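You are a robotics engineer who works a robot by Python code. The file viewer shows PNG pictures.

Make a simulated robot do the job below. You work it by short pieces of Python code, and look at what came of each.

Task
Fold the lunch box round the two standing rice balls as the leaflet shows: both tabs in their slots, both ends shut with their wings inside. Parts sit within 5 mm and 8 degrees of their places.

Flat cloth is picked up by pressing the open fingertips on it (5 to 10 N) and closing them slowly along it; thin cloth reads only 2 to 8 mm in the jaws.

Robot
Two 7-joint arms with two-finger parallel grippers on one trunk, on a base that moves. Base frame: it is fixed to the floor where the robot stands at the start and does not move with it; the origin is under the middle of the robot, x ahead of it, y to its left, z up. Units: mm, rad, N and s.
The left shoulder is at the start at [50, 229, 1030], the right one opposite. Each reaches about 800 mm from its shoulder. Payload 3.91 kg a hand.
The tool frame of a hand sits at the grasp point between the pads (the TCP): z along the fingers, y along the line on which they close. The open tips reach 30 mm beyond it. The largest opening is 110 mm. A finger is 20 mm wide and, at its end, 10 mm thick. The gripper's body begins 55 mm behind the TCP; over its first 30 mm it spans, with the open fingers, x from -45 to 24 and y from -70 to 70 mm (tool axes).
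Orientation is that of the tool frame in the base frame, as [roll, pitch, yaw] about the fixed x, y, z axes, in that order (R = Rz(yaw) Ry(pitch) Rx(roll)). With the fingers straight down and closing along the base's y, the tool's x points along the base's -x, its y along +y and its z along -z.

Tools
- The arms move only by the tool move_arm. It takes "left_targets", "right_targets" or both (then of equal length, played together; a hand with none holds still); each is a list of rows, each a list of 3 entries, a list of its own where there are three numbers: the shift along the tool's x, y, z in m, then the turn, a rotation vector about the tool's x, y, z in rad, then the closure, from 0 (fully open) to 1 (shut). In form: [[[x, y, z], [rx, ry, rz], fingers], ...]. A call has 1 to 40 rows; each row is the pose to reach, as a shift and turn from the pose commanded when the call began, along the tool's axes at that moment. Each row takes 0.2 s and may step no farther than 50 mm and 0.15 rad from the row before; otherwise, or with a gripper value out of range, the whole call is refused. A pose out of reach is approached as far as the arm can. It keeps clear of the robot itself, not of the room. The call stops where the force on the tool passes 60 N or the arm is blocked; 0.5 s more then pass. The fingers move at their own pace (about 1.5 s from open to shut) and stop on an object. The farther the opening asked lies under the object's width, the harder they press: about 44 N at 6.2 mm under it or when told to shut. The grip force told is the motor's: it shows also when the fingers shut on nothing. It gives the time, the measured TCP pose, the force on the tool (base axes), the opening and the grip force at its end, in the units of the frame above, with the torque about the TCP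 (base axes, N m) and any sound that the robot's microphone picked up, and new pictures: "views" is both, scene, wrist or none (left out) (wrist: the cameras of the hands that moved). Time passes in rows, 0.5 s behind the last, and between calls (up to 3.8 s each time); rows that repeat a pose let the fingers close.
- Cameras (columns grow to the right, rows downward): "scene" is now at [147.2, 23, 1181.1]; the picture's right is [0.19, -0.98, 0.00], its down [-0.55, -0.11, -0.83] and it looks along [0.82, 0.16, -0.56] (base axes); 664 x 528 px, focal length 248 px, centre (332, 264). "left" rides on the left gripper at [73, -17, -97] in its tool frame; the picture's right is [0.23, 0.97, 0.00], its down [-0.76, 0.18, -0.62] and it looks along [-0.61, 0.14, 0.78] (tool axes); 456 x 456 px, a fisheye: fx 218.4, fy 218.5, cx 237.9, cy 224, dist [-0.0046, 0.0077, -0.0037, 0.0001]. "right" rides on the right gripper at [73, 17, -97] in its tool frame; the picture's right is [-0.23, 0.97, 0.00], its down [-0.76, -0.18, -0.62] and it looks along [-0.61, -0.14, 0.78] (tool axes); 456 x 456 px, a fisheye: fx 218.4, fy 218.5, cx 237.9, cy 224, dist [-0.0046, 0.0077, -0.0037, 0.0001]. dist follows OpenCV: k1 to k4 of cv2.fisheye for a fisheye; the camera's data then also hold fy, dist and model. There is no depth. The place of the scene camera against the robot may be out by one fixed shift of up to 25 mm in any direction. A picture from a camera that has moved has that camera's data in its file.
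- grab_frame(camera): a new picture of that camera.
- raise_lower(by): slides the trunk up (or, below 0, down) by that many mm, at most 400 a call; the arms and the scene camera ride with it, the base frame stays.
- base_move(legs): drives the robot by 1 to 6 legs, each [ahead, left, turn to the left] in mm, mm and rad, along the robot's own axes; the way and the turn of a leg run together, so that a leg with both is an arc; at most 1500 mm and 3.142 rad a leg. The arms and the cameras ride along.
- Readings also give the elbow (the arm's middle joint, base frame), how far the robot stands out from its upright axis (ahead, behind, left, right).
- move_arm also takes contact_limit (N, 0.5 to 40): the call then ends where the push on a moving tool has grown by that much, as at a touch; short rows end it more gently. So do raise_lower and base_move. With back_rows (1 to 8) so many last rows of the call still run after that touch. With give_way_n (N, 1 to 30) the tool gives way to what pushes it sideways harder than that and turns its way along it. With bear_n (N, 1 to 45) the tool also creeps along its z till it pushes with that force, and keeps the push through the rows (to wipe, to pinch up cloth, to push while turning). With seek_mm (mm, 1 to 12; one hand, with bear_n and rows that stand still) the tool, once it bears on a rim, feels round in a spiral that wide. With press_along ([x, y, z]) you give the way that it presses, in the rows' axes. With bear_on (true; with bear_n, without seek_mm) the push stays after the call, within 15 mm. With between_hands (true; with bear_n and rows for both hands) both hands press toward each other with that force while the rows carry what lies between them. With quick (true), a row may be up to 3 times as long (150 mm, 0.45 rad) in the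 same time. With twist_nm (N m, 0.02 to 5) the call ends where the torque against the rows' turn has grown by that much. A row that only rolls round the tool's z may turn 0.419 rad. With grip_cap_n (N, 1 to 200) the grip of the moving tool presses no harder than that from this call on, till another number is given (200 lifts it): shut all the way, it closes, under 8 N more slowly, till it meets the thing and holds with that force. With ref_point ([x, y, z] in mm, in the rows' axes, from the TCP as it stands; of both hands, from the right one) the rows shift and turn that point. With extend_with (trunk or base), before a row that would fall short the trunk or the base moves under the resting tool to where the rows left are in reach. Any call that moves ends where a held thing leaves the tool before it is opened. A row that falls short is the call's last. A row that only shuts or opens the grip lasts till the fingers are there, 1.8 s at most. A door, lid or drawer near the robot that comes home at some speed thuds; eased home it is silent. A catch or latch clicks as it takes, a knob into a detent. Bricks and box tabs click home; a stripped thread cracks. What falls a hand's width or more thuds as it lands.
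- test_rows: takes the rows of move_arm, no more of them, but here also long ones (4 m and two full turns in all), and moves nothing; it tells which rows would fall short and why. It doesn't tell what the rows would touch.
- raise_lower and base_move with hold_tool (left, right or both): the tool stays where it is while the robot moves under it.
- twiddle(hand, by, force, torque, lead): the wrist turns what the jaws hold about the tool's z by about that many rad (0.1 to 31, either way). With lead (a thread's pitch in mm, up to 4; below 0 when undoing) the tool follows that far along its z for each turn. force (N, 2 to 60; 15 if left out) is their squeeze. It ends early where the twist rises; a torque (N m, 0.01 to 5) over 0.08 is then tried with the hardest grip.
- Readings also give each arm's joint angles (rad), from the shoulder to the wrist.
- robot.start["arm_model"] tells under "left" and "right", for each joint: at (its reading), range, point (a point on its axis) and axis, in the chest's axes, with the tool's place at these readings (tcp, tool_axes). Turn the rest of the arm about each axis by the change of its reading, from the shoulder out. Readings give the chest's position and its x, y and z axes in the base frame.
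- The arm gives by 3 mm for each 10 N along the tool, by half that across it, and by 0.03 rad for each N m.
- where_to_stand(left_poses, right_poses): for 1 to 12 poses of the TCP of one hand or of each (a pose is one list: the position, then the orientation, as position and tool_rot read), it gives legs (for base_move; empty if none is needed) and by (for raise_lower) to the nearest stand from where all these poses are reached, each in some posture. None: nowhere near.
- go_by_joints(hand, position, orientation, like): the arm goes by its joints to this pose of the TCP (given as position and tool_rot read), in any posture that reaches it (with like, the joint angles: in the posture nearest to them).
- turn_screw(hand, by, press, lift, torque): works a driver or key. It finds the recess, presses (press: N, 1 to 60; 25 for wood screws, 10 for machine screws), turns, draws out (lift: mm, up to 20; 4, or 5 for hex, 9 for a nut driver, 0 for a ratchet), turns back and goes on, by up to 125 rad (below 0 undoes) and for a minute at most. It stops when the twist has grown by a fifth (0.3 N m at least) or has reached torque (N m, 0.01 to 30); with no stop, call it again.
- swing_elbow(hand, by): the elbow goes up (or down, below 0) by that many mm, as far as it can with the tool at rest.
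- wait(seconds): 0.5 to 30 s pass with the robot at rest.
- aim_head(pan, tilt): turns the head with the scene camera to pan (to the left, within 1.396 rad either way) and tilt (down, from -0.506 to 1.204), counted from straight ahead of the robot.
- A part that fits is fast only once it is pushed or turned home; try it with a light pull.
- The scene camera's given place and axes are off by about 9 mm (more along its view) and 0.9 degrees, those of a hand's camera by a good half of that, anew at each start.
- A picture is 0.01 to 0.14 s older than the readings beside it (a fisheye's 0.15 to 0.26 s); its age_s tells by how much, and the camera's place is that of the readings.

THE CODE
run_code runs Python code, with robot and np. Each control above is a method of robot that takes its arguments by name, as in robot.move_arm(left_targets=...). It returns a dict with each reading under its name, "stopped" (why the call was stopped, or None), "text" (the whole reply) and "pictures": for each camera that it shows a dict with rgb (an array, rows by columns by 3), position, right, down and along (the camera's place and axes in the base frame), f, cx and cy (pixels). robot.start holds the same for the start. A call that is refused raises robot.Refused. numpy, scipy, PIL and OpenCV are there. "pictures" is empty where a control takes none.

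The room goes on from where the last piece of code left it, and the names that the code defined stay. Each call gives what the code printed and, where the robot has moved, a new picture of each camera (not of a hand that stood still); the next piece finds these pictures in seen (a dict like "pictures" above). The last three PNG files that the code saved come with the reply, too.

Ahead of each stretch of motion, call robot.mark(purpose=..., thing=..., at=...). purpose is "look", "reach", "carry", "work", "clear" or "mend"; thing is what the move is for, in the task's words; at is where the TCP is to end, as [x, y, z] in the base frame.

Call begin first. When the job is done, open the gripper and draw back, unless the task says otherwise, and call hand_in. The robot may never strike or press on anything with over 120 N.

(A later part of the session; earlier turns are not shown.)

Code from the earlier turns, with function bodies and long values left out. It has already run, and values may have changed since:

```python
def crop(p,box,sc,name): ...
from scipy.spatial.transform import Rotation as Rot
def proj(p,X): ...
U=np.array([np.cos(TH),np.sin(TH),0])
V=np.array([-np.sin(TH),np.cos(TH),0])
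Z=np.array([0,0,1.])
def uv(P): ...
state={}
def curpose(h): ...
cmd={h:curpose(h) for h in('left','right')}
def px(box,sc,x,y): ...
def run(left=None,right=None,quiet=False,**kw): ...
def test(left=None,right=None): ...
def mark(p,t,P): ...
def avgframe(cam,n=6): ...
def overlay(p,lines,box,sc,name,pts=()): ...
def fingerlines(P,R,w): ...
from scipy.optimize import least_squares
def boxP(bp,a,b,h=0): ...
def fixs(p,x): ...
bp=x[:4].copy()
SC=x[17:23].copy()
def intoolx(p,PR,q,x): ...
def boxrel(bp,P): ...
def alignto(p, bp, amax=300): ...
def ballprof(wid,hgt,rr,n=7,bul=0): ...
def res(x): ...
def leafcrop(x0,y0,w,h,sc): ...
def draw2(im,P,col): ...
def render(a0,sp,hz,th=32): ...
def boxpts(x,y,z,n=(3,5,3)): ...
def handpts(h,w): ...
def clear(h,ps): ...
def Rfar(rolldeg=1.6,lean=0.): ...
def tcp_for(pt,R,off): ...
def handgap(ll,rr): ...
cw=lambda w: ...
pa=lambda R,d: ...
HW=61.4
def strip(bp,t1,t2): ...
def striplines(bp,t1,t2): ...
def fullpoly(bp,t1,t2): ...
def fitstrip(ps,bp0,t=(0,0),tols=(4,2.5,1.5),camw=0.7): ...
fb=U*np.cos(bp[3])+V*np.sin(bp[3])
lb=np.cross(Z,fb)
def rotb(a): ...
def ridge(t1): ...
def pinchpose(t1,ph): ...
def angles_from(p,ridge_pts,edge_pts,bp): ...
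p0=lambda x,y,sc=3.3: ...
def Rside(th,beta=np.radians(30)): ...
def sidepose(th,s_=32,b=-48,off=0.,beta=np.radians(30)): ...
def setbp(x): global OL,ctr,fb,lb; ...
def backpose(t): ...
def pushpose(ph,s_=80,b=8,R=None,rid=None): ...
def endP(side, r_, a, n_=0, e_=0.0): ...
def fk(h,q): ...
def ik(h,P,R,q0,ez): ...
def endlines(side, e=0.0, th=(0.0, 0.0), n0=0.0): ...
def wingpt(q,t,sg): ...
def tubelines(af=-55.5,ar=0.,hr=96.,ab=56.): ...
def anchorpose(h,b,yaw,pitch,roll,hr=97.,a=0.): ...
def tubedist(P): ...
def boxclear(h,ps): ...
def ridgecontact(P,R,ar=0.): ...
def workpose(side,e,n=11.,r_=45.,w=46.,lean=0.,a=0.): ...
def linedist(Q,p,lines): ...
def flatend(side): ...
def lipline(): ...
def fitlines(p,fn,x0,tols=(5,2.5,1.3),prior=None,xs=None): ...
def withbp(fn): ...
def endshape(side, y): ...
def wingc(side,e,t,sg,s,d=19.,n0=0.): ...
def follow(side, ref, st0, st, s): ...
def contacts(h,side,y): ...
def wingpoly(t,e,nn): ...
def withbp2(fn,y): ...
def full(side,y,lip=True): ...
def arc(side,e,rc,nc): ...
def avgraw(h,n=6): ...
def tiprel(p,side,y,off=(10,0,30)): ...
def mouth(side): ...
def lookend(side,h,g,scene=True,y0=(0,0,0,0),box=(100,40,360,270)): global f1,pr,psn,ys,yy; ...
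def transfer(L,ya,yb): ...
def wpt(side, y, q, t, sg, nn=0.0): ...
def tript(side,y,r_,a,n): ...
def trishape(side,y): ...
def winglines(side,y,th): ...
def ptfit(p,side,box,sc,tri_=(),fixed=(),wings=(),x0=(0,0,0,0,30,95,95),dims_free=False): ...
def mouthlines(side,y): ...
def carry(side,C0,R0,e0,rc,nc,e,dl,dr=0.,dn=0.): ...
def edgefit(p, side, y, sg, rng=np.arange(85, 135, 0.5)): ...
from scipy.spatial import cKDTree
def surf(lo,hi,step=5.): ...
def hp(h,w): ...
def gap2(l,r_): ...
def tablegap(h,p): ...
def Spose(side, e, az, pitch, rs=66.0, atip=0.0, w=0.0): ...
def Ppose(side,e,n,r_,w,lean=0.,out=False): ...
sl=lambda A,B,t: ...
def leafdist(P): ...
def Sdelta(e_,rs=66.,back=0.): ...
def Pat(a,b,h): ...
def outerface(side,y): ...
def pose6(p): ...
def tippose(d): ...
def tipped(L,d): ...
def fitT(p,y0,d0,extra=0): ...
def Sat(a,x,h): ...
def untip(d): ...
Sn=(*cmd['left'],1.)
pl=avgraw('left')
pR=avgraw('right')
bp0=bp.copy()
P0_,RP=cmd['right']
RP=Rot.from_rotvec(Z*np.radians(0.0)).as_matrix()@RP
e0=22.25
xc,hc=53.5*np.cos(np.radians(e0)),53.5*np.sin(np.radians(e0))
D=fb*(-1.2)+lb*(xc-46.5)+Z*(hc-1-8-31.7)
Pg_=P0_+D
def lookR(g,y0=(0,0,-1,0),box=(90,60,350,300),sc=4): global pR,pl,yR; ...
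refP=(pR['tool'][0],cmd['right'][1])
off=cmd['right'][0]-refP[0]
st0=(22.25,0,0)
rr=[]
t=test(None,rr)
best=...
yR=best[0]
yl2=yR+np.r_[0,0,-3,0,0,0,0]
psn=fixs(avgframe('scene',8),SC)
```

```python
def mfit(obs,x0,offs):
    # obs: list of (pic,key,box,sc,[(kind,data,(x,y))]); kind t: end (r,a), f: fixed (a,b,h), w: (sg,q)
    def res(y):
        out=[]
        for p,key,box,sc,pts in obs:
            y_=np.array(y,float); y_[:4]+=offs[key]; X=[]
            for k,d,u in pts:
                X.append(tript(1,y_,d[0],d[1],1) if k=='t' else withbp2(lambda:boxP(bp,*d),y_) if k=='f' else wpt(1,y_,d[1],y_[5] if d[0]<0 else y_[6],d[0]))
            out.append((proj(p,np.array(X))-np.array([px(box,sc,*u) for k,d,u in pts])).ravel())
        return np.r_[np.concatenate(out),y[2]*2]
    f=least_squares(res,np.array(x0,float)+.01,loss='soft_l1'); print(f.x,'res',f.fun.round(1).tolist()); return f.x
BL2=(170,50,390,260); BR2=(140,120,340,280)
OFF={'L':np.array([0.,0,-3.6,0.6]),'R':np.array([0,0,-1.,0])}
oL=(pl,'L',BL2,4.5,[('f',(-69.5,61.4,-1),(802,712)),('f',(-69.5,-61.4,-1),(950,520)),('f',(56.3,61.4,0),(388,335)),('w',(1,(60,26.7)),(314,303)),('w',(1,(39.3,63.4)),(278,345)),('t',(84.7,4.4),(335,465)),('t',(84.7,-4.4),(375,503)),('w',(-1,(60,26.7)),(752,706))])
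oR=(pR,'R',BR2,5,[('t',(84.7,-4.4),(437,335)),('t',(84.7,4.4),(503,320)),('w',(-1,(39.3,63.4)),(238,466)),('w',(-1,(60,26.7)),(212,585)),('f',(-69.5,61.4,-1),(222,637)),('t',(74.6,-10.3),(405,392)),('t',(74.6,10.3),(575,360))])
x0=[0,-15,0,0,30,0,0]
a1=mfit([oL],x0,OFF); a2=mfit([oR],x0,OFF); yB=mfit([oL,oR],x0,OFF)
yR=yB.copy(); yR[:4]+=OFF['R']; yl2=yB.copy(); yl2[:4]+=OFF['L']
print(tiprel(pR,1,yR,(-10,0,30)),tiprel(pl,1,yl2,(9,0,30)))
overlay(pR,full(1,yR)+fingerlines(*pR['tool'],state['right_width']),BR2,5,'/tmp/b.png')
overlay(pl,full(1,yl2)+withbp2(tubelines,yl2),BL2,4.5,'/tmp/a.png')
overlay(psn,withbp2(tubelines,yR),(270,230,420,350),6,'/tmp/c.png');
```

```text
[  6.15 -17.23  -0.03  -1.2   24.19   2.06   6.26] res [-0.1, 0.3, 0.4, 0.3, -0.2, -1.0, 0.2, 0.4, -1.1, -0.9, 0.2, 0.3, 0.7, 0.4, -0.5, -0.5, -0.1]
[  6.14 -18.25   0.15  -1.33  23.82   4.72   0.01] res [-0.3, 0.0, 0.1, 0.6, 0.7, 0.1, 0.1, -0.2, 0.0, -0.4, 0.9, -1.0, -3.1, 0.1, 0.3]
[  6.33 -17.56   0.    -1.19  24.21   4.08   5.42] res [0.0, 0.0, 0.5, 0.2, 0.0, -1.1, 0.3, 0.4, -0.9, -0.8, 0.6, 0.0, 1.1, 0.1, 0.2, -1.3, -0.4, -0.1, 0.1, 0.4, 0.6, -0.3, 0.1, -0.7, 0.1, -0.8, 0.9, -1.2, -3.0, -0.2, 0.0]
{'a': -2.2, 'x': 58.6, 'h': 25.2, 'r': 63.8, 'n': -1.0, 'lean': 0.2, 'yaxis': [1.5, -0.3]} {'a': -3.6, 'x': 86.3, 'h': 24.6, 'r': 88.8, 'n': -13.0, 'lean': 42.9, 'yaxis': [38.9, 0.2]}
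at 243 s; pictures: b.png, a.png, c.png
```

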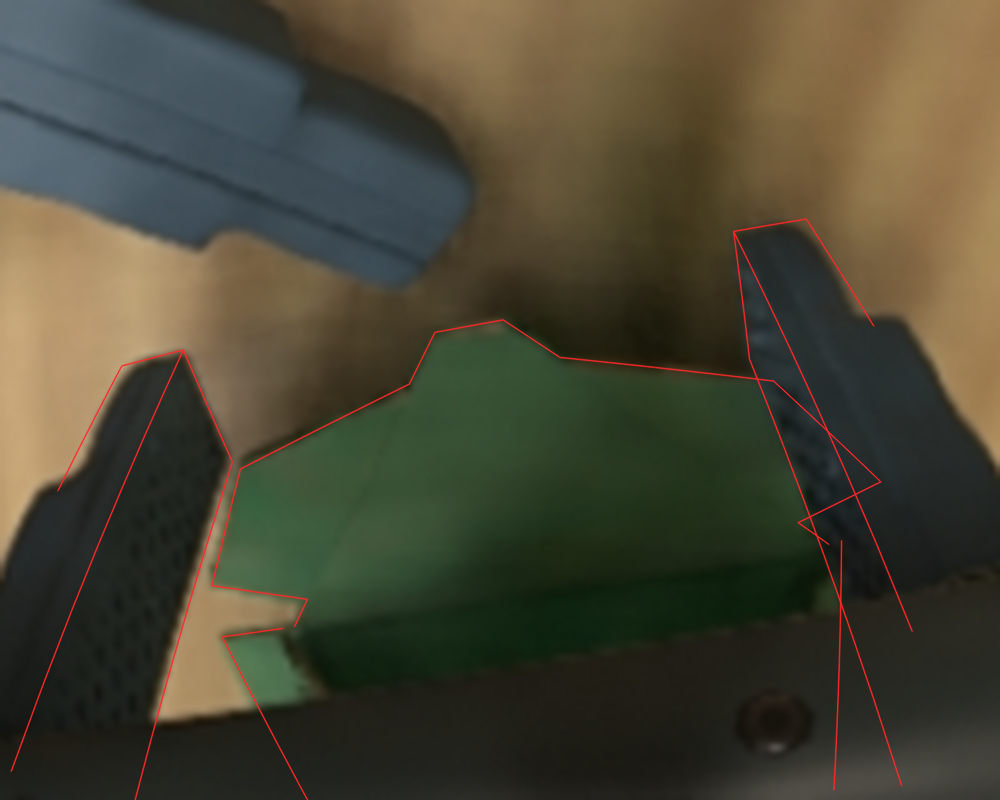

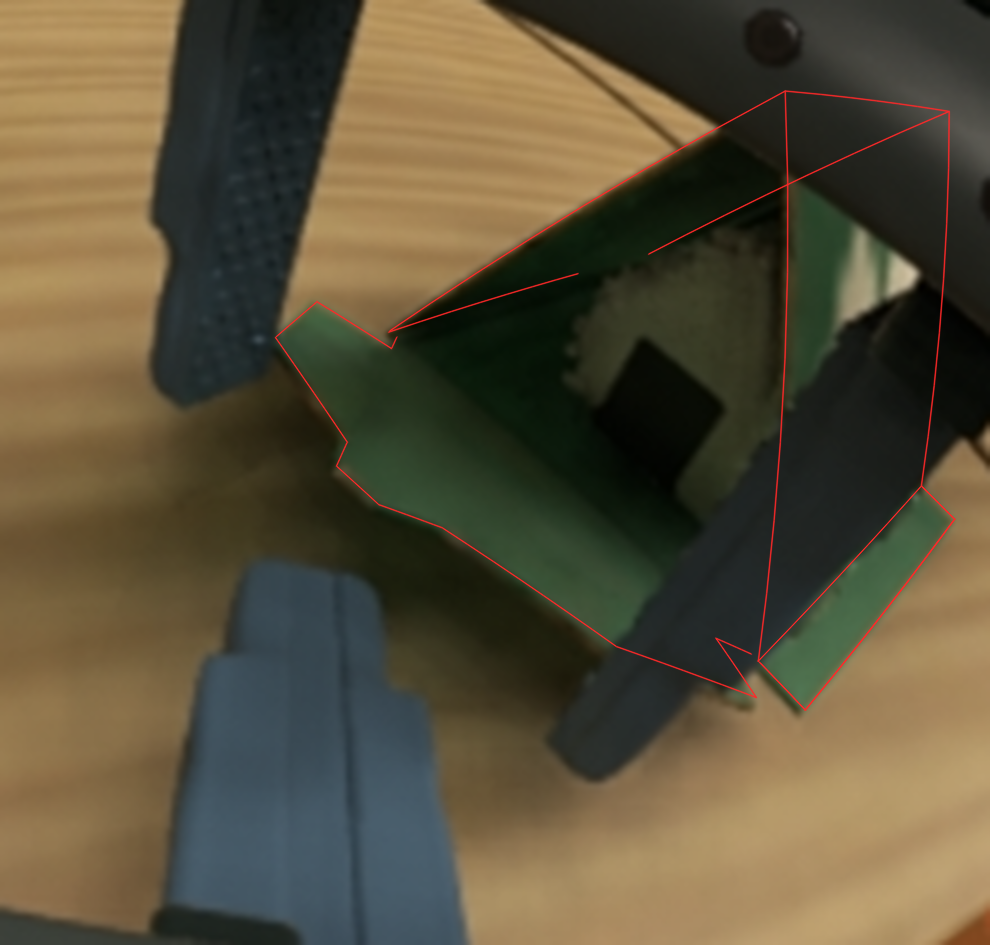

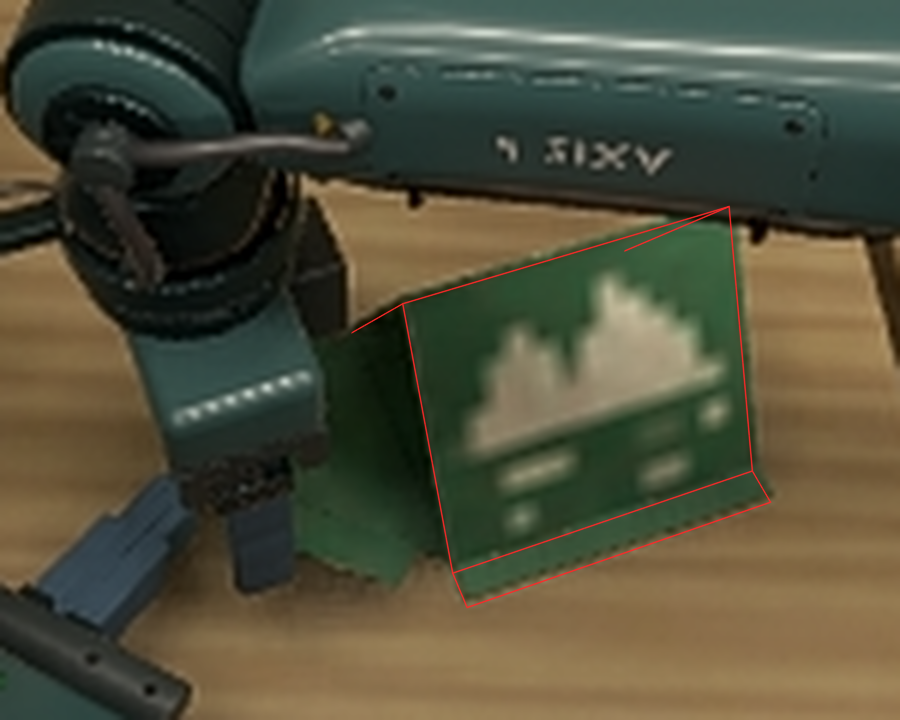

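```python
setbp(bp0+np.array([yB[0],yB[1],0,np.radians(yB[3])])); bp0=bp.copy(); print(bp,np.degrees(bp[3]))
def Sdown(az,pitch,a,x,h):
    R=Spose(1,0,az,pitch)[1]; return (boxP(bp,a,HW+x,h)-R@np.array([-9,0,30.]),R,1.)
def gapw(l,r_):
    a_=hp('left',110*(1-l[2])); b_=hp('right',110*(1-r_[2])); A=l[0]+a_@l[1].T; B=r_[0]+b_@r_[1].T
    d,i=cKDTree(A).query(B); j=d.argmin(); return round(d[j],1),a_[i[j]].round().tolist(),b_[j].round().tolist()
for az,pi_ in ((42,22),(42,26),(42,18),(50,22),(35,22)):
  for a,x,h in ((2.5,61,20),(2.5,61,0),(2,66,20),(2,66,0)):
    S=Sdown(az,pi_,a,x,h)
    print(az,pi_,a,x,h,gapw(S,Ppose(1,0,1,48.5,100,0,True)),gapw(S,Ppose(1,0,11,42,64,0,True))[0],round(tablegap('left',S),1),round(float(clear('left',[S])[0])),test([S])[:22])
```

```text
[ 659.03 -317.38  800.7     0.34] 19.593286630597696
42 22 2.5 61 20 (np.float64(4.1), [24.0, 40.0, -55.0], [24.0, -70.0, -55.0]) 10.0 20.2 44 every row is in reach
42 22 2.5 61 0 (np.float64(13.1), [82.0, -40.0, -82.0], [76.0, -3.0, -95.0]) 10.0 0.2 38 every row is in reach
42 22 2 66 20 (np.float64(7.4), [24.0, 40.0, -55.0], [24.0, -70.0, -55.0]) 13.1 20.2 41 every row is in reach
42 22 2 66 0 (np.float64(14.5), [82.0, -40.0, -82.0], [83.0, -1.0, -95.0]) 13.0 0.2 36 every row is in reach
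42 26 2.5 61 20 (np.float64(1.4), [24.0, 35.0, -55.0], [24.0, -65.0, -55.0]) 7.2 20.8 45 every row is in reach
42 26 2.5 61 0 (np.float64(6.0), [82.0, -40.0, -82.0], [72.0, -4.0, -98.0]) 7.2 0.8 40 every row is in reach
42 26 2 66 20 (np.float64(3.0), [24.0, 40.0, -55.0], [24.0, -70.0, -55.0]) 9.1 20.8 41 every row is in reach
42 26 2 66 0 (np.float64(7.3), [82.0, -40.0, -82.0], [79.0, -2.0, -99.0]) 8.7 0.8 39 every row is in reach
42 18 2.5 61 20 (np.float64(10.4), [24.0, 40.0, -55.0], [24.0, -70.0, -55.0]) 10.0 13.7 42 every row is in reach
42 18 2.5 61 0 (np.float64(19.0), [2.0, 15.0, -17.0], [10.0, -50.0, 6.0]) 10.0 -6.3 37 every row is in reach
42 18 2 66 20 (np.float64(13.4), [24.0, 40.0, -55.0], [24.0, -70.0, -55.0]) 13.0 13.7 40 every row is in reach
42 18 2 66 0 (np.float64(21.7), [82.0, -40.0, -82.0], [86.0, -0.0, -92.0]) 13.0 -6.3 35 every row is in reach
50 22 2.5 61 20 (np.float64(2.4), [24.0, 30.0, -60.0], [24.0, -70.0, -55.0]) 6.4 20.2 56 every row is in reach
50 22 2.5 61 0 (np.float64(10.2), [24.0, 40.0, -55.0], [10.0, -65.0, -32.0]) 6.4 0.2 54 every row is in reach
50 22 2 66 20 (np.float64(3.9), [24.0, 35.0, -55.0], [24.0, -70.0, -55.0]) 10.0 20.2 53 every row is in reach
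50 22 2 66 0 (np.float64(13.6), [24.0, 40.0, -55.0], [10.0, -65.0, -32.0]) 10.0 0.2 50 every row is in reach
35 22 2.5 61 20 (np.float64(4.2), [82.0, -40.0, -82.0], [80.0, -2.0, -117.0]) 5.6 20.2 29 every row is in reach
35 22 2.5 61 0 (np.float64(3.9), [82.0, -40.0, -82.0], [83.0, -1.0, -95.0]) 5.3 0.2 24 every row is in reach
35 22 2 66 20 (np.float64(5.8), [82.0, -40.0, -82.0], [87.0, -0.0, -117.0]) 7.2 20.2 27 every row is in reach
35 22 2 66 0 (np.float64(6.1), [82.0, -40.0, -82.0], [86.0, -0.0, -92.0]) 7.1 0.2 21 every row is in reach
at 243 s; pictures: scene
```

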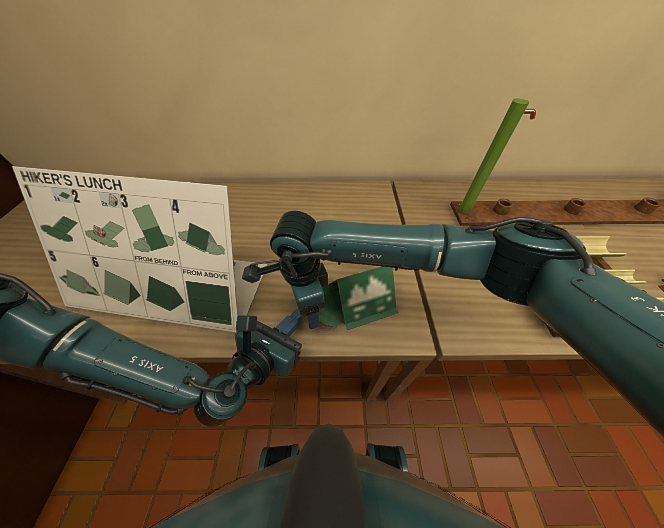

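```python
def Sdown(az,pitch,a,x,h,roll=0.):
    R=Spose(1,0,az,pitch)[1]@Rot.from_rotvec([0,0,np.radians(roll)]).as_matrix()
    P=boxP(bp,a,HW+x,h)-R@np.array([-9,0,30.]); return (P+Z*9*abs(R[2,1]),R,1.)
out=[]
for az in (40,44,48):
 for pi_ in (23,25,27):
  for ro in (-5,0,5):
   for a,x in ((1,68),(0,72)):
    S1=Sdown(az,pi_,a,x,15,ro); S0=Sdown(az,pi_,a,x,0,ro)
    g1=gapw(S1,Ppose(1,0,1,48.5,100,0,True))[0]; g0=gapw(S0,Ppose(1,0,1,48.5,90,0,True))[0]; g2=gapw(S0,Ppose(1,0,11,42,64,0,True))[0]; tg=tablegap('left',S0)
    out.append((min(g1,g0,g2,tg*2),az,pi_,ro,a,x,g1,g0,g2,round(tg,1),round(float(clear('left',[S0])[0]))))
for o in sorted(out)[::-1][:14]: print([float(v) for v in o])
print(boxclear('right',[Ppose(1,0,1,48.5,100,0,True),Ppose(1,0,11,42,64,0,True)]))
```

```text
[1.6106725591332633, 48.0, 27.0, 0.0, 1.0, 68.0, 3.3, 13.5, 11.6, 0.8, 47.0]
[1.6106725591332633, 48.0, 27.0, 0.0, 0.0, 72.0, 3.6, 15.5, 13.9, 0.8, 44.0]
[1.6106725591332633, 44.0, 27.0, 0.0, 1.0, 68.0, 3.3, 9.3, 10.7, 0.8, 41.0]
[1.6106725591332633, 44.0, 27.0, 0.0, 0.0, 72.0, 5.8, 11.0, 12.4, 0.8, 39.0]
[1.6106725591332633, 40.0, 27.0, 0.0, 1.0, 68.0, 4.6, 4.9, 6.2, 0.8, 35.0]
[1.6106725591332633, 40.0, 27.0, 0.0, 0.0, 72.0, 6.7, 6.5, 8.0, 0.8, 34.0]
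[1.5800700334368685, 48.0, 25.0, 0.0, 1.0, 68.0, 5.5, 15.4, 11.5, 0.8, 47.0]
[1.5800700334368685, 48.0, 25.0, 0.0, 0.0, 72.0, 6.6, 17.7, 14.0, 0.8, 44.0]
[1.5800700334368685, 44.0, 25.0, 0.0, 1.0, 68.0, 6.2, 12.8, 13.0, 0.8, 41.0]
[1.5800700334368685, 44.0, 25.0, 0.0, 0.0, 72.0, 8.8, 14.9, 15.3, 0.8, 38.0]
[1.5800700334368685, 40.0, 25.0, 0.0, 1.0, 68.0, 8.2, 8.5, 9.8, 0.8, 34.0]
[1.5800700334368685, 40.0, 25.0, 0.0, 0.0, 72.0, 9.9, 9.9, 11.4, 0.8, 33.0]
[1.5516759006052325, 48.0, 23.0, 0.0, 1.0, 68.0, 8.1, 15.5, 11.7, 0.8, 46.0]
[1.5516759006052325, 48.0, 23.0, 0.0, 0.0, 72.0, 9.8, 17.7, 14.0, 0.8, 44.0]
[13.5  7. ]
at 243 s; pictures: none, as the robot has not moved
```

```python
def bodygap(h,p):
    Q=hp(h,110*(1-p[2])); Q=Q[Q[:,2]<-50]; A=p[0]+Q@p[1].T; u=A@U; dz=A[:,2]-799
    return np.where(u>508,dz,np.hypot(508-u,np.maximum(dz,0))).min()
out=[]
for az in (42,45):
 for pi_ in (23,24.5,26):
  for ro in (-4,0,4):
   for a,x in ((1,68),(0,71)):
    S1=Sdown(az,pi_,a,x,15,ro); S0=Sdown(az,pi_,a,x,0,ro)
    g1=gapw(S1,Ppose(1,0,1,48.5,100,0,True))[0]; g0=gapw(S0,Ppose(1,0,1,48.5,90,0,True))[0]; g2=gapw(S0,Ppose(1,0,11,42,64,0,True))[0]; tg=bodygap('left',S0)
    out.append((round(min(g1,g0,g2,tg*1.6),1),az,pi_,ro,a,x,g1,g0,g2,round(tg,1),round(float(clear('left',[S0])[0]))))
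for o in sorted(out)[::-1][:10]: print([float(v) for v in o])
```

```text
[7.7, 42.0, 26.0, 0.0, 0.0, 71.0, 7.7, 10.5, 11.9, 6.6, 37.0]
[6.7, 45.0, 24.5, 0.0, 0.0, 71.0, 8.4, 16.8, 14.2, 4.2, 40.0]
[6.7, 42.0, 24.5, 0.0, 1.0, 68.0, 8.1, 11.6, 13.1, 4.2, 38.0]
[6.7, 42.0, 24.5, 0.0, 0.0, 71.0, 10.1, 13.2, 14.5, 4.2, 37.0]
[6.6, 45.0, 24.5, 0.0, 1.0, 68.0, 6.6, 15.0, 12.7, 4.2, 42.0]
[6.2, 42.0, 26.0, 4.0, 0.0, 71.0, 10.1, 13.1, 13.9, 3.9, 36.0]
[6.1, 45.0, 26.0, 4.0, 0.0, 71.0, 8.3, 16.2, 12.9, 3.8, 39.0]
[6.1, 45.0, 26.0, 0.0, 0.0, 71.0, 6.1, 13.9, 14.1, 6.6, 41.0]
[6.0, 42.0, 26.0, 4.0, 1.0, 68.0, 7.9, 11.4, 12.4, 3.7, 38.0]
[5.8, 45.0, 26.0, 4.0, 1.0, 68.0, 6.9, 13.5, 11.4, 3.6, 41.0]
at 243 s; pictures: none, as the robot has not moved
```

```python
P0_,R0_=cmd['right']; RP=Ppose(1,0,0,48,100,0,True)[1]; OC=np.array([-10,0,30.])
CP=P0_+R0_@OC; cur=np.array([-2.2,58.6,25.2])
def Pat(a,x,h,w,R=None):
    R=RP if R is None else R
    return (CP+fb*(a-cur[0])+lb*(x-cur[1])+Z*(h-cur[2])-R@OC,R,cw(w))
rr=[(P0_,R0_,cw(90)),Pat(-1.5,58.6,25.2,104,sl(R0_,RP,0.3)),Pat(-0.8,57,24.5,104,sl(R0_,RP,0.7)),Pat(-0.2,54,22,104),Pat(0,51.5,19,104),Pat(0,50,16.5,104),Pat(0,49.2,15,104),Pat(0,49,14,104),Pat(0,49,14,104)]
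PS0,RS0=cmd['left']; b0=boxrel(bp,PS0+RS0@np.array([-9,0,30.])); b0[1]-=HW; print(b0)
def Sd(a,x,h,t=1.): return Sdown(42-(1-t)*(-1.4),22+3*t,a,x,h,1.5*t)
ll=[(PS0+lb*1+Z*0.5,RS0,1),(PS0+lb*2+Z*3,RS0,1),Sd(b0[0],b0[1]+2,13,0.2),Sd(b0[0]+0.5,b0[1]+1,20,0.45),Sd(-5,88,24,0.7),Sd(-3,81,24.5,0.9),Sd(-1,74.5,24,1),Sd(0.2,70.5,23,1),Sd(0.5,69.5,22.5,1)]
offR=P0_-pR['tool'][0]
t=test(ll,rr); print(t,[gapw(a,(b[0]-offR,b[1],b[2]))[0] for a,b in zip(ll,rr)],boxclear('right',rr).round())
if 'every row is in reach' in t:
    mark('mend','left end wings',rr[-1][0])
    r=run(ll,rr,grip_cap_n=200)
lookR((9,4,4),box=(110,100,350,290),sc=4.3)
```

```text
[-8.71 90.8   4.51]
every row is in reach [np.float64(23.4), np.float64(27.9), np.float64(28.2), np.float64(27.8), np.float64(23.1), np.float64(18.6), np.float64(14.8), np.float64(12.6), np.float64(12.3)] [28. 28. 26. 22. 18. 16. 15. 15. 15.]
left uvz [ 595.56 -184.8   846.9 ] cmd [ 594.93 -182.97  844.24] rot err 0.1 F [ 0.6  0.4 -0.4] w 0.1 grip 34.4 q [1.161, 0.67, -2.155, 2.11, -0.515, -1.096, -1.274] elbow [ 472.36  156.46 1073.8 ]
right uvz [ 616.54 -205.32  842.5 ] cmd [ 617.06 -204.13  846.06] rot err 0.3 F [-0.72  0.08 -0.2 ] w 104.0 grip 0.0 q [1.18, 0.11, -1.574, 1.445, -1.948, 1.482, -0.552] elbow [ 538.47 -490.45 1066.7 ]
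stopped: None ["left joints allow a turn about the tool's z of: [2.094, -6.109]", "right joints allow a turn about the tool's z of: [4.014, -2.443]"] chest z 1186.0
R [ 0.39 -2.   -0.22 -1.07  8.2   4.69  2.12] 0.46 422 {'a': -2.8, 'x': 49.5, 'h': 13.1, 'r': 50.8, 'n': 5.9, 'lean': 0.2, 'yaxis': [1.1, -0.4]}
at 245 s; pictures: scene, right, left, b.png, a.png
```

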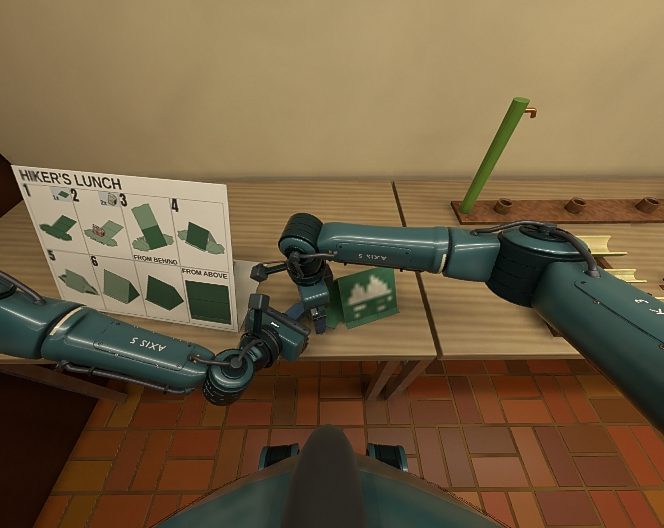

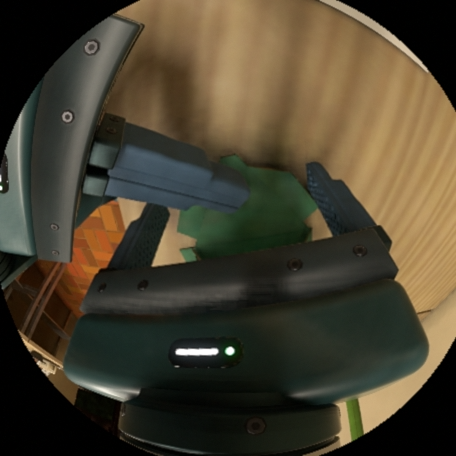

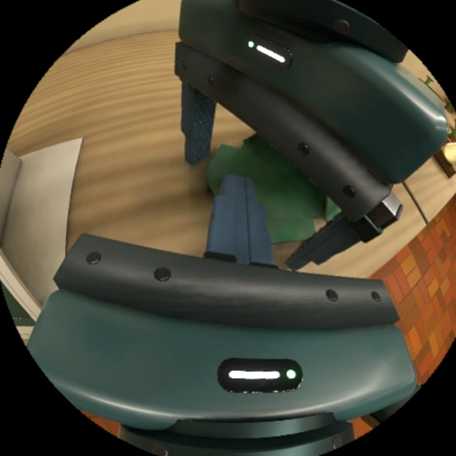

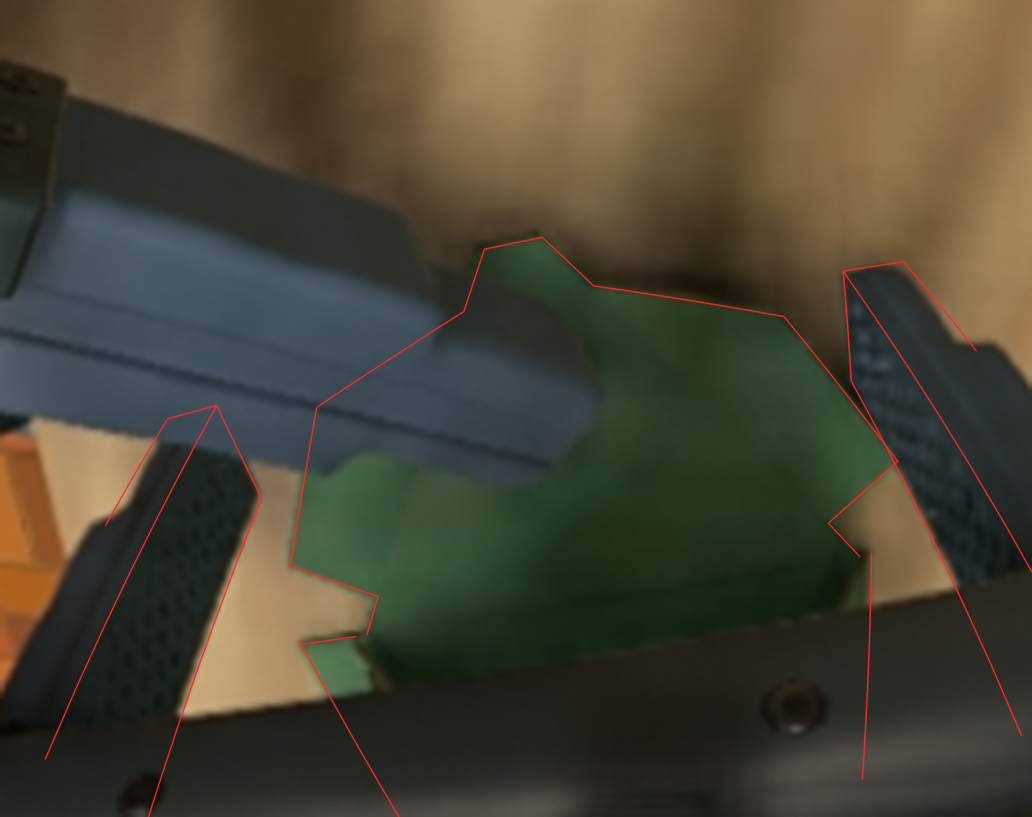

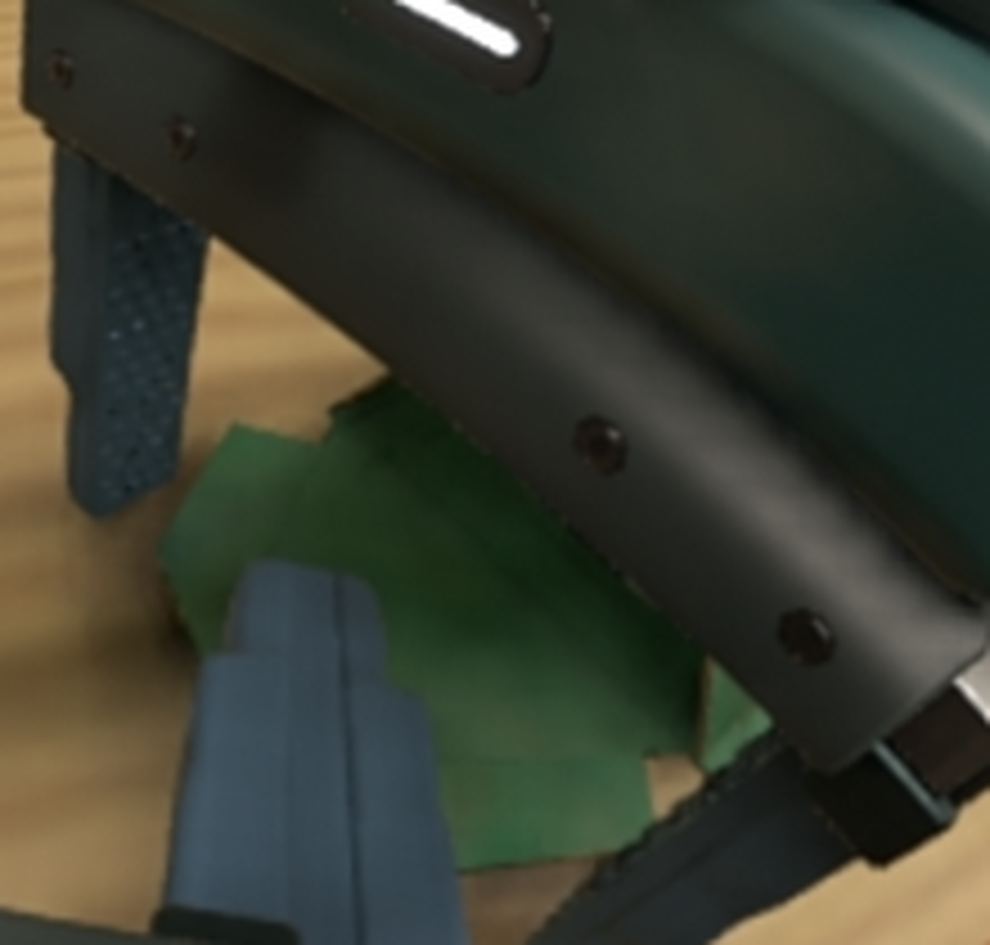

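```python
setbp(bp0+np.array([yR[0],yR[1],0,np.radians(yR[3])])); bp0=bp.copy()
P0_,R0_=cmd['right']; RP=Ppose(1,0,0,48,100,0,True)[1]
CP=P0_+R0_@OC; cur=np.array([-2.8,49.5,12.6])
rr=[Pat(-1.5,49.5,10.5,104,sl(R0_,RP,0.4)),Pat(-0.4,49.2,6.5,104),Pat(-0.3,48.8,2.5,100),Pat(-0.3,48.5,0.2,100)]
PS0,RS0=cmd['left']; b0=boxrel(bp,PS0+RS0@np.array([-9,0,30.])); b0[1]-=HW; print(b0)
dS=fb*(0.3-b0[0])+lb*(69.5-b0[1])
ll=[(PS0+dS*s-Z*d,RS0,1) for s,d in ((0.3,2.5),(0.7,6),(1,8.5),(1,9.5))]
t=test(ll,rr); print(t,[float(gapw(a,(b[0]-offR,b[1],b[2]))[0]) for a,b in zip(ll,rr)],boxclear('right',rr).round())
if 'every row is in reach' in t:
    mark('reach','left end wings',rr[-1][0])
    r=run(ll,rr,contact_limit=5)
    if not r['stopped']: r=run(None,[(*rr[-1][:2],cw(91))],grip_cap_n=3)
lookR((8,4,3),box=(110,100,350,290),sc=4.3)
```

```text
Traceback (most recent call last):
  File "code165", line 2, in <module>
    setbp(bp0+np.array([yR[0],yR[1],0,np.radians(yR[3])])); bp0=bp.copy()
    ~~~~~^^^^^^^^^^^^^^^^^^^^^^^^^^^^^^^^^^^^^^^^^^^^^^^^^
  File "code68", line 5, in setbp
    OL=[np.r_[boxP(bp,o[:,0],o[:,1]),boxP(bp,o[:1,0],o[:1,1])]]
                      ~^^^^^
TypeError: tuple indices must be integers or slices, not tuple
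at 245 s; pictures: none, as the robot has not moved
```

```python
def setbp(x):
    global fb,lb
    bp[:]=x; fb=U*np.cos(bp[3])+V*np.sin(bp[3]); lb=np.cross(Z,fb)
setbp(bp0+np.array([yR[0],yR[1],0,np.radians(yR[3])])); bp0=bp.copy(); print(bp)
P0_,R0_=cmd['right']; RP=Ppose(1,0,0,48,100,0,True)[1]
CP=P0_+R0_@OC; cur=np.array([-2.8,49.5,12.6])
rr=[Pat(-1.5,49.5,10.5,104,sl(R0_,RP,0.4)),Pat(-0.4,49.2,6.5,104),Pat(-0.3,48.8,2.5,100),Pat(-0.3,48.5,0.2,100)]
PS0,RS0=cmd['left']; b0=boxrel(bp,PS0+RS0@np.array([-9,0,30.])); b0[1]-=HW; print(b0)
dS=fb*(0.3-b0[0])+lb*(69.5-b0[1])
ll=[(PS0+dS*s-Z*d,RS0,1) for s,d in ((0.3,2.5),(0.7,6),(1,8.5),(1,9.5))]
t=test(ll,rr); print(t,[float(gapw(a,(b[0]-offR,b[1],b[2]))[0]) for a,b in zip(ll,rr)],boxclear('right',rr).round())
if 'every row is in reach' in t:
    mark('reach','left end wings',rr[-1][0])
    r=run(ll,rr,contact_limit=5)
    if not r['stopped']: r=run(None,[(*rr[-1][:2],cw(91))],grip_cap_n=3)
lookR((8,4,3),box=(110,100,350,290),sc=4.3)
```

```text
[ 659.43 -319.38  800.7     0.32]
[-1.69 71.51 22.71]
every row is in reach [12.5, 11.8, 10.2, 9.2] [16. 16. 16. 15.]
left uvz [ 597.51 -184.52  836.1 ] cmd [ 597.45 -184.25  834.74] rot err 0.1 F [ 0.05 -0.13  0.6 ] w 0.1 grip 34.2 q [1.141, 0.66, -2.155, 2.075, -0.536, -1.082, -1.257] elbow [ 473.79  156.53 1067.  ]
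right uvz [ 619.8  -203.96  830.8 ] cmd [ 619.93 -204.23  833.66] rot err 0.3 F [0.36 1.15 1.  ] w 100.5 grip 0.4 q [1.164, 0.101, -1.585, 1.41, -1.962, 1.459, -0.553] elbow [ 537.29 -490.18 1063.3 ]
stopped: None ["left joints allow a turn about the tool's z of: [2.094, -6.109]", "right joints allow a turn about the tool's z of: [4.014, -2.443]"] chest z 1186.0
right uvz [ 619.76 -204.05  830.6 ] cmd [ 619.93 -204.23  833.66] rot err 0.2 F [-0.58 -0.09  0.4 ] w 94.9 grip 5.7 q [1.164, 0.103, -1.587, 1.414, -1.965, 1.456, -0.55] elbow [ 535.64 -491.02 1063.7 ]
stopped: None ["right joints allow a turn about the tool's z of: [4.014, -2.443]"] chest z 1186.0
R [-0.19 -0.6  -0.72 -0.38  8.17  2.86  0.22] 0.4 384 {'a': -0.5, 'x': 49.6, 'h': 0.7, 'r': 49.2, 'n': -6.3, 'lean': 0.1, 'yaxis': [0.4, -0.0]}
at 247 s; pictures: scene, right, left, b.png, a.png
```

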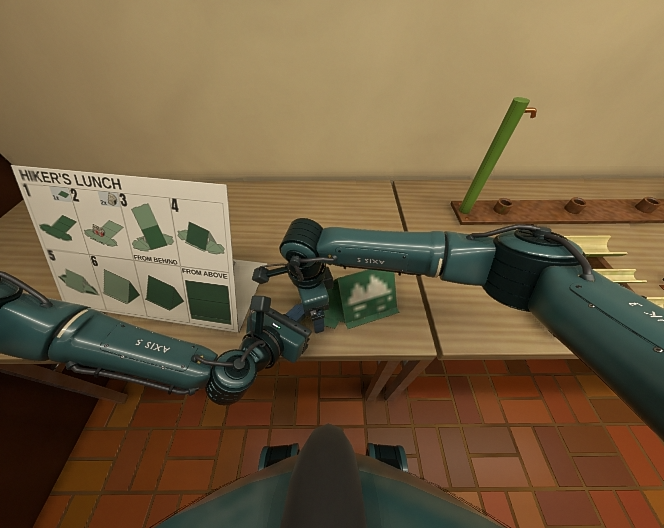

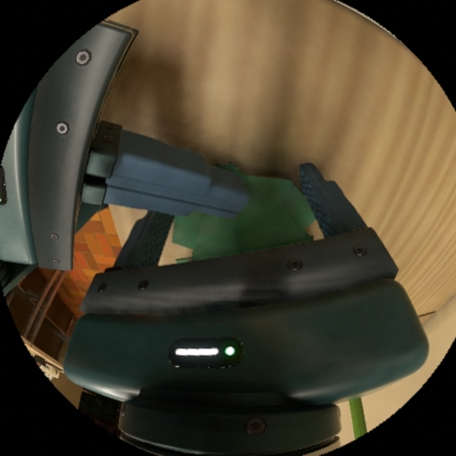

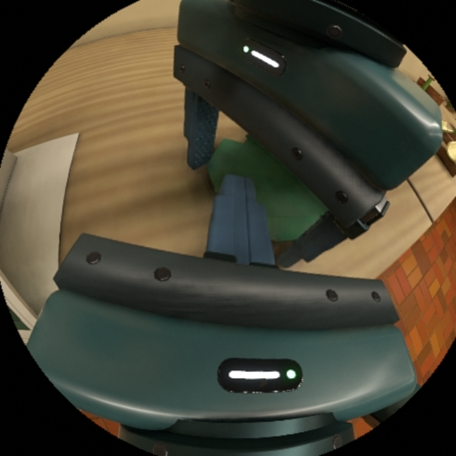

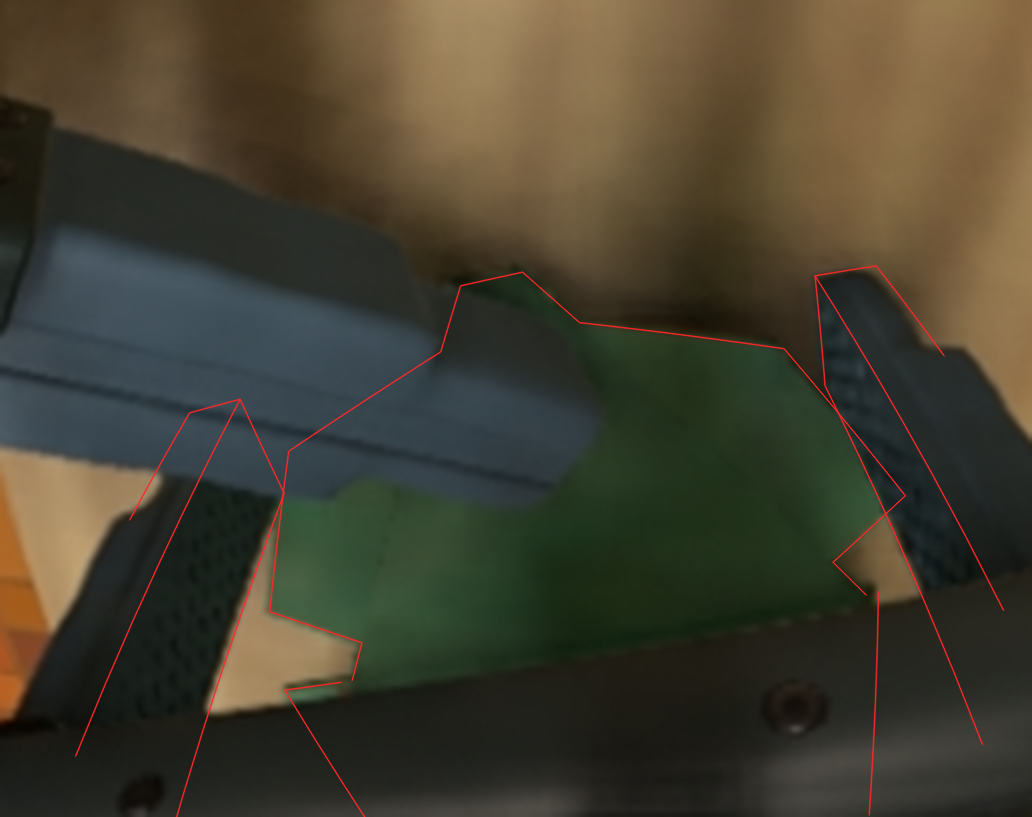

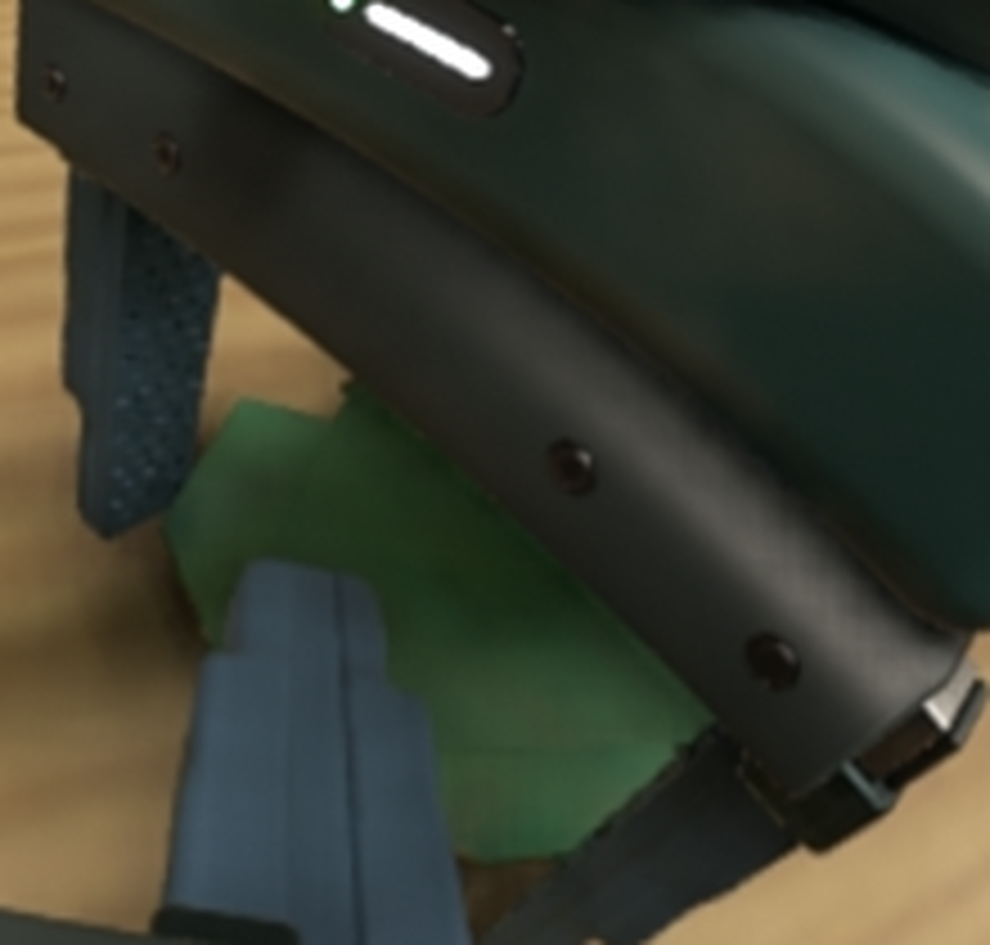

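```python
PP0,RP=cmd['right']; PS0,RS0=cmd['left']
ds=(2,4.5,7,9.5,12,13.5,15,16.5)
ll=[(PS0-Z*d,RS0,1) for d in ds]
rr=[(PP0+Z*dz,RP,cw(86)) for dz in (0,0,0,0.2,0.6,1,1.3,1.5)]
t=test(ll,rr); print(t)
if 'every row is in reach' in t:
    mark('work','left end wings',PS0-Z*13)
    r=run(ll,rr,contact_limit=7)
    print(boxrel(bp,curpose('left')[0]+RS0@np.array([-9,0,30.])))
lookR((0,25,25),box=(110,100,350,290),sc=4.3)
```

```text
every row is in reach
left uvz [ 597.16 -186.43  823.6 ] cmd [ 597.16 -186.43  823.6 ] rot err 0.0 F [ 0.11 -0.26  1.9 ] w 0.1 grip 33.8 q [1.105, 0.644, -2.152, 2.03, -0.579, -1.077, -1.232] elbow [ 474.45  153.66 1059.6 ]
right uvz [ 619.8  -203.96  830.6 ] cmd [ 619.8  -203.96  830.6 ] rot err 0.0 F [ 1.46 -0.92  0.3 ] w 90.2 grip 3.8 q [1.164, 0.103, -1.585, 1.414, -1.963, 1.456, -0.55] elbow [ 535.64 -491.02 1063.7 ]
stopped: stopped in row 8 (left hand): the force on the tool changed by as much as was asked; the commanded pose now lies on the row's line, as far along as the tool got ["left joints allow a turn about the tool's z of: [2.094, -6.109]", "right joints allow a turn about the tool's z of: [4.014, -2.443]", "stopped in row 8 (left hand): the force on the tool changed by as much as was asked; the commanded pose now lies on the row's line, as far along as the tool got"] chest z 1186.0
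[ -0.67 128.92   2.07]
R [ 1.26 -4.51 -0.25 -0.06 -0.02  5.27  1.92] 0.33 326 {'a': 0.0, 'x': 53.9, 'h': 0.2, 'r': 53.9, 'n': 0.2, 'lean': 0.1, 'yaxis': [0.1, -0.0]}
at 249 s; pictures: scene, right, left, b.png, a.png
```

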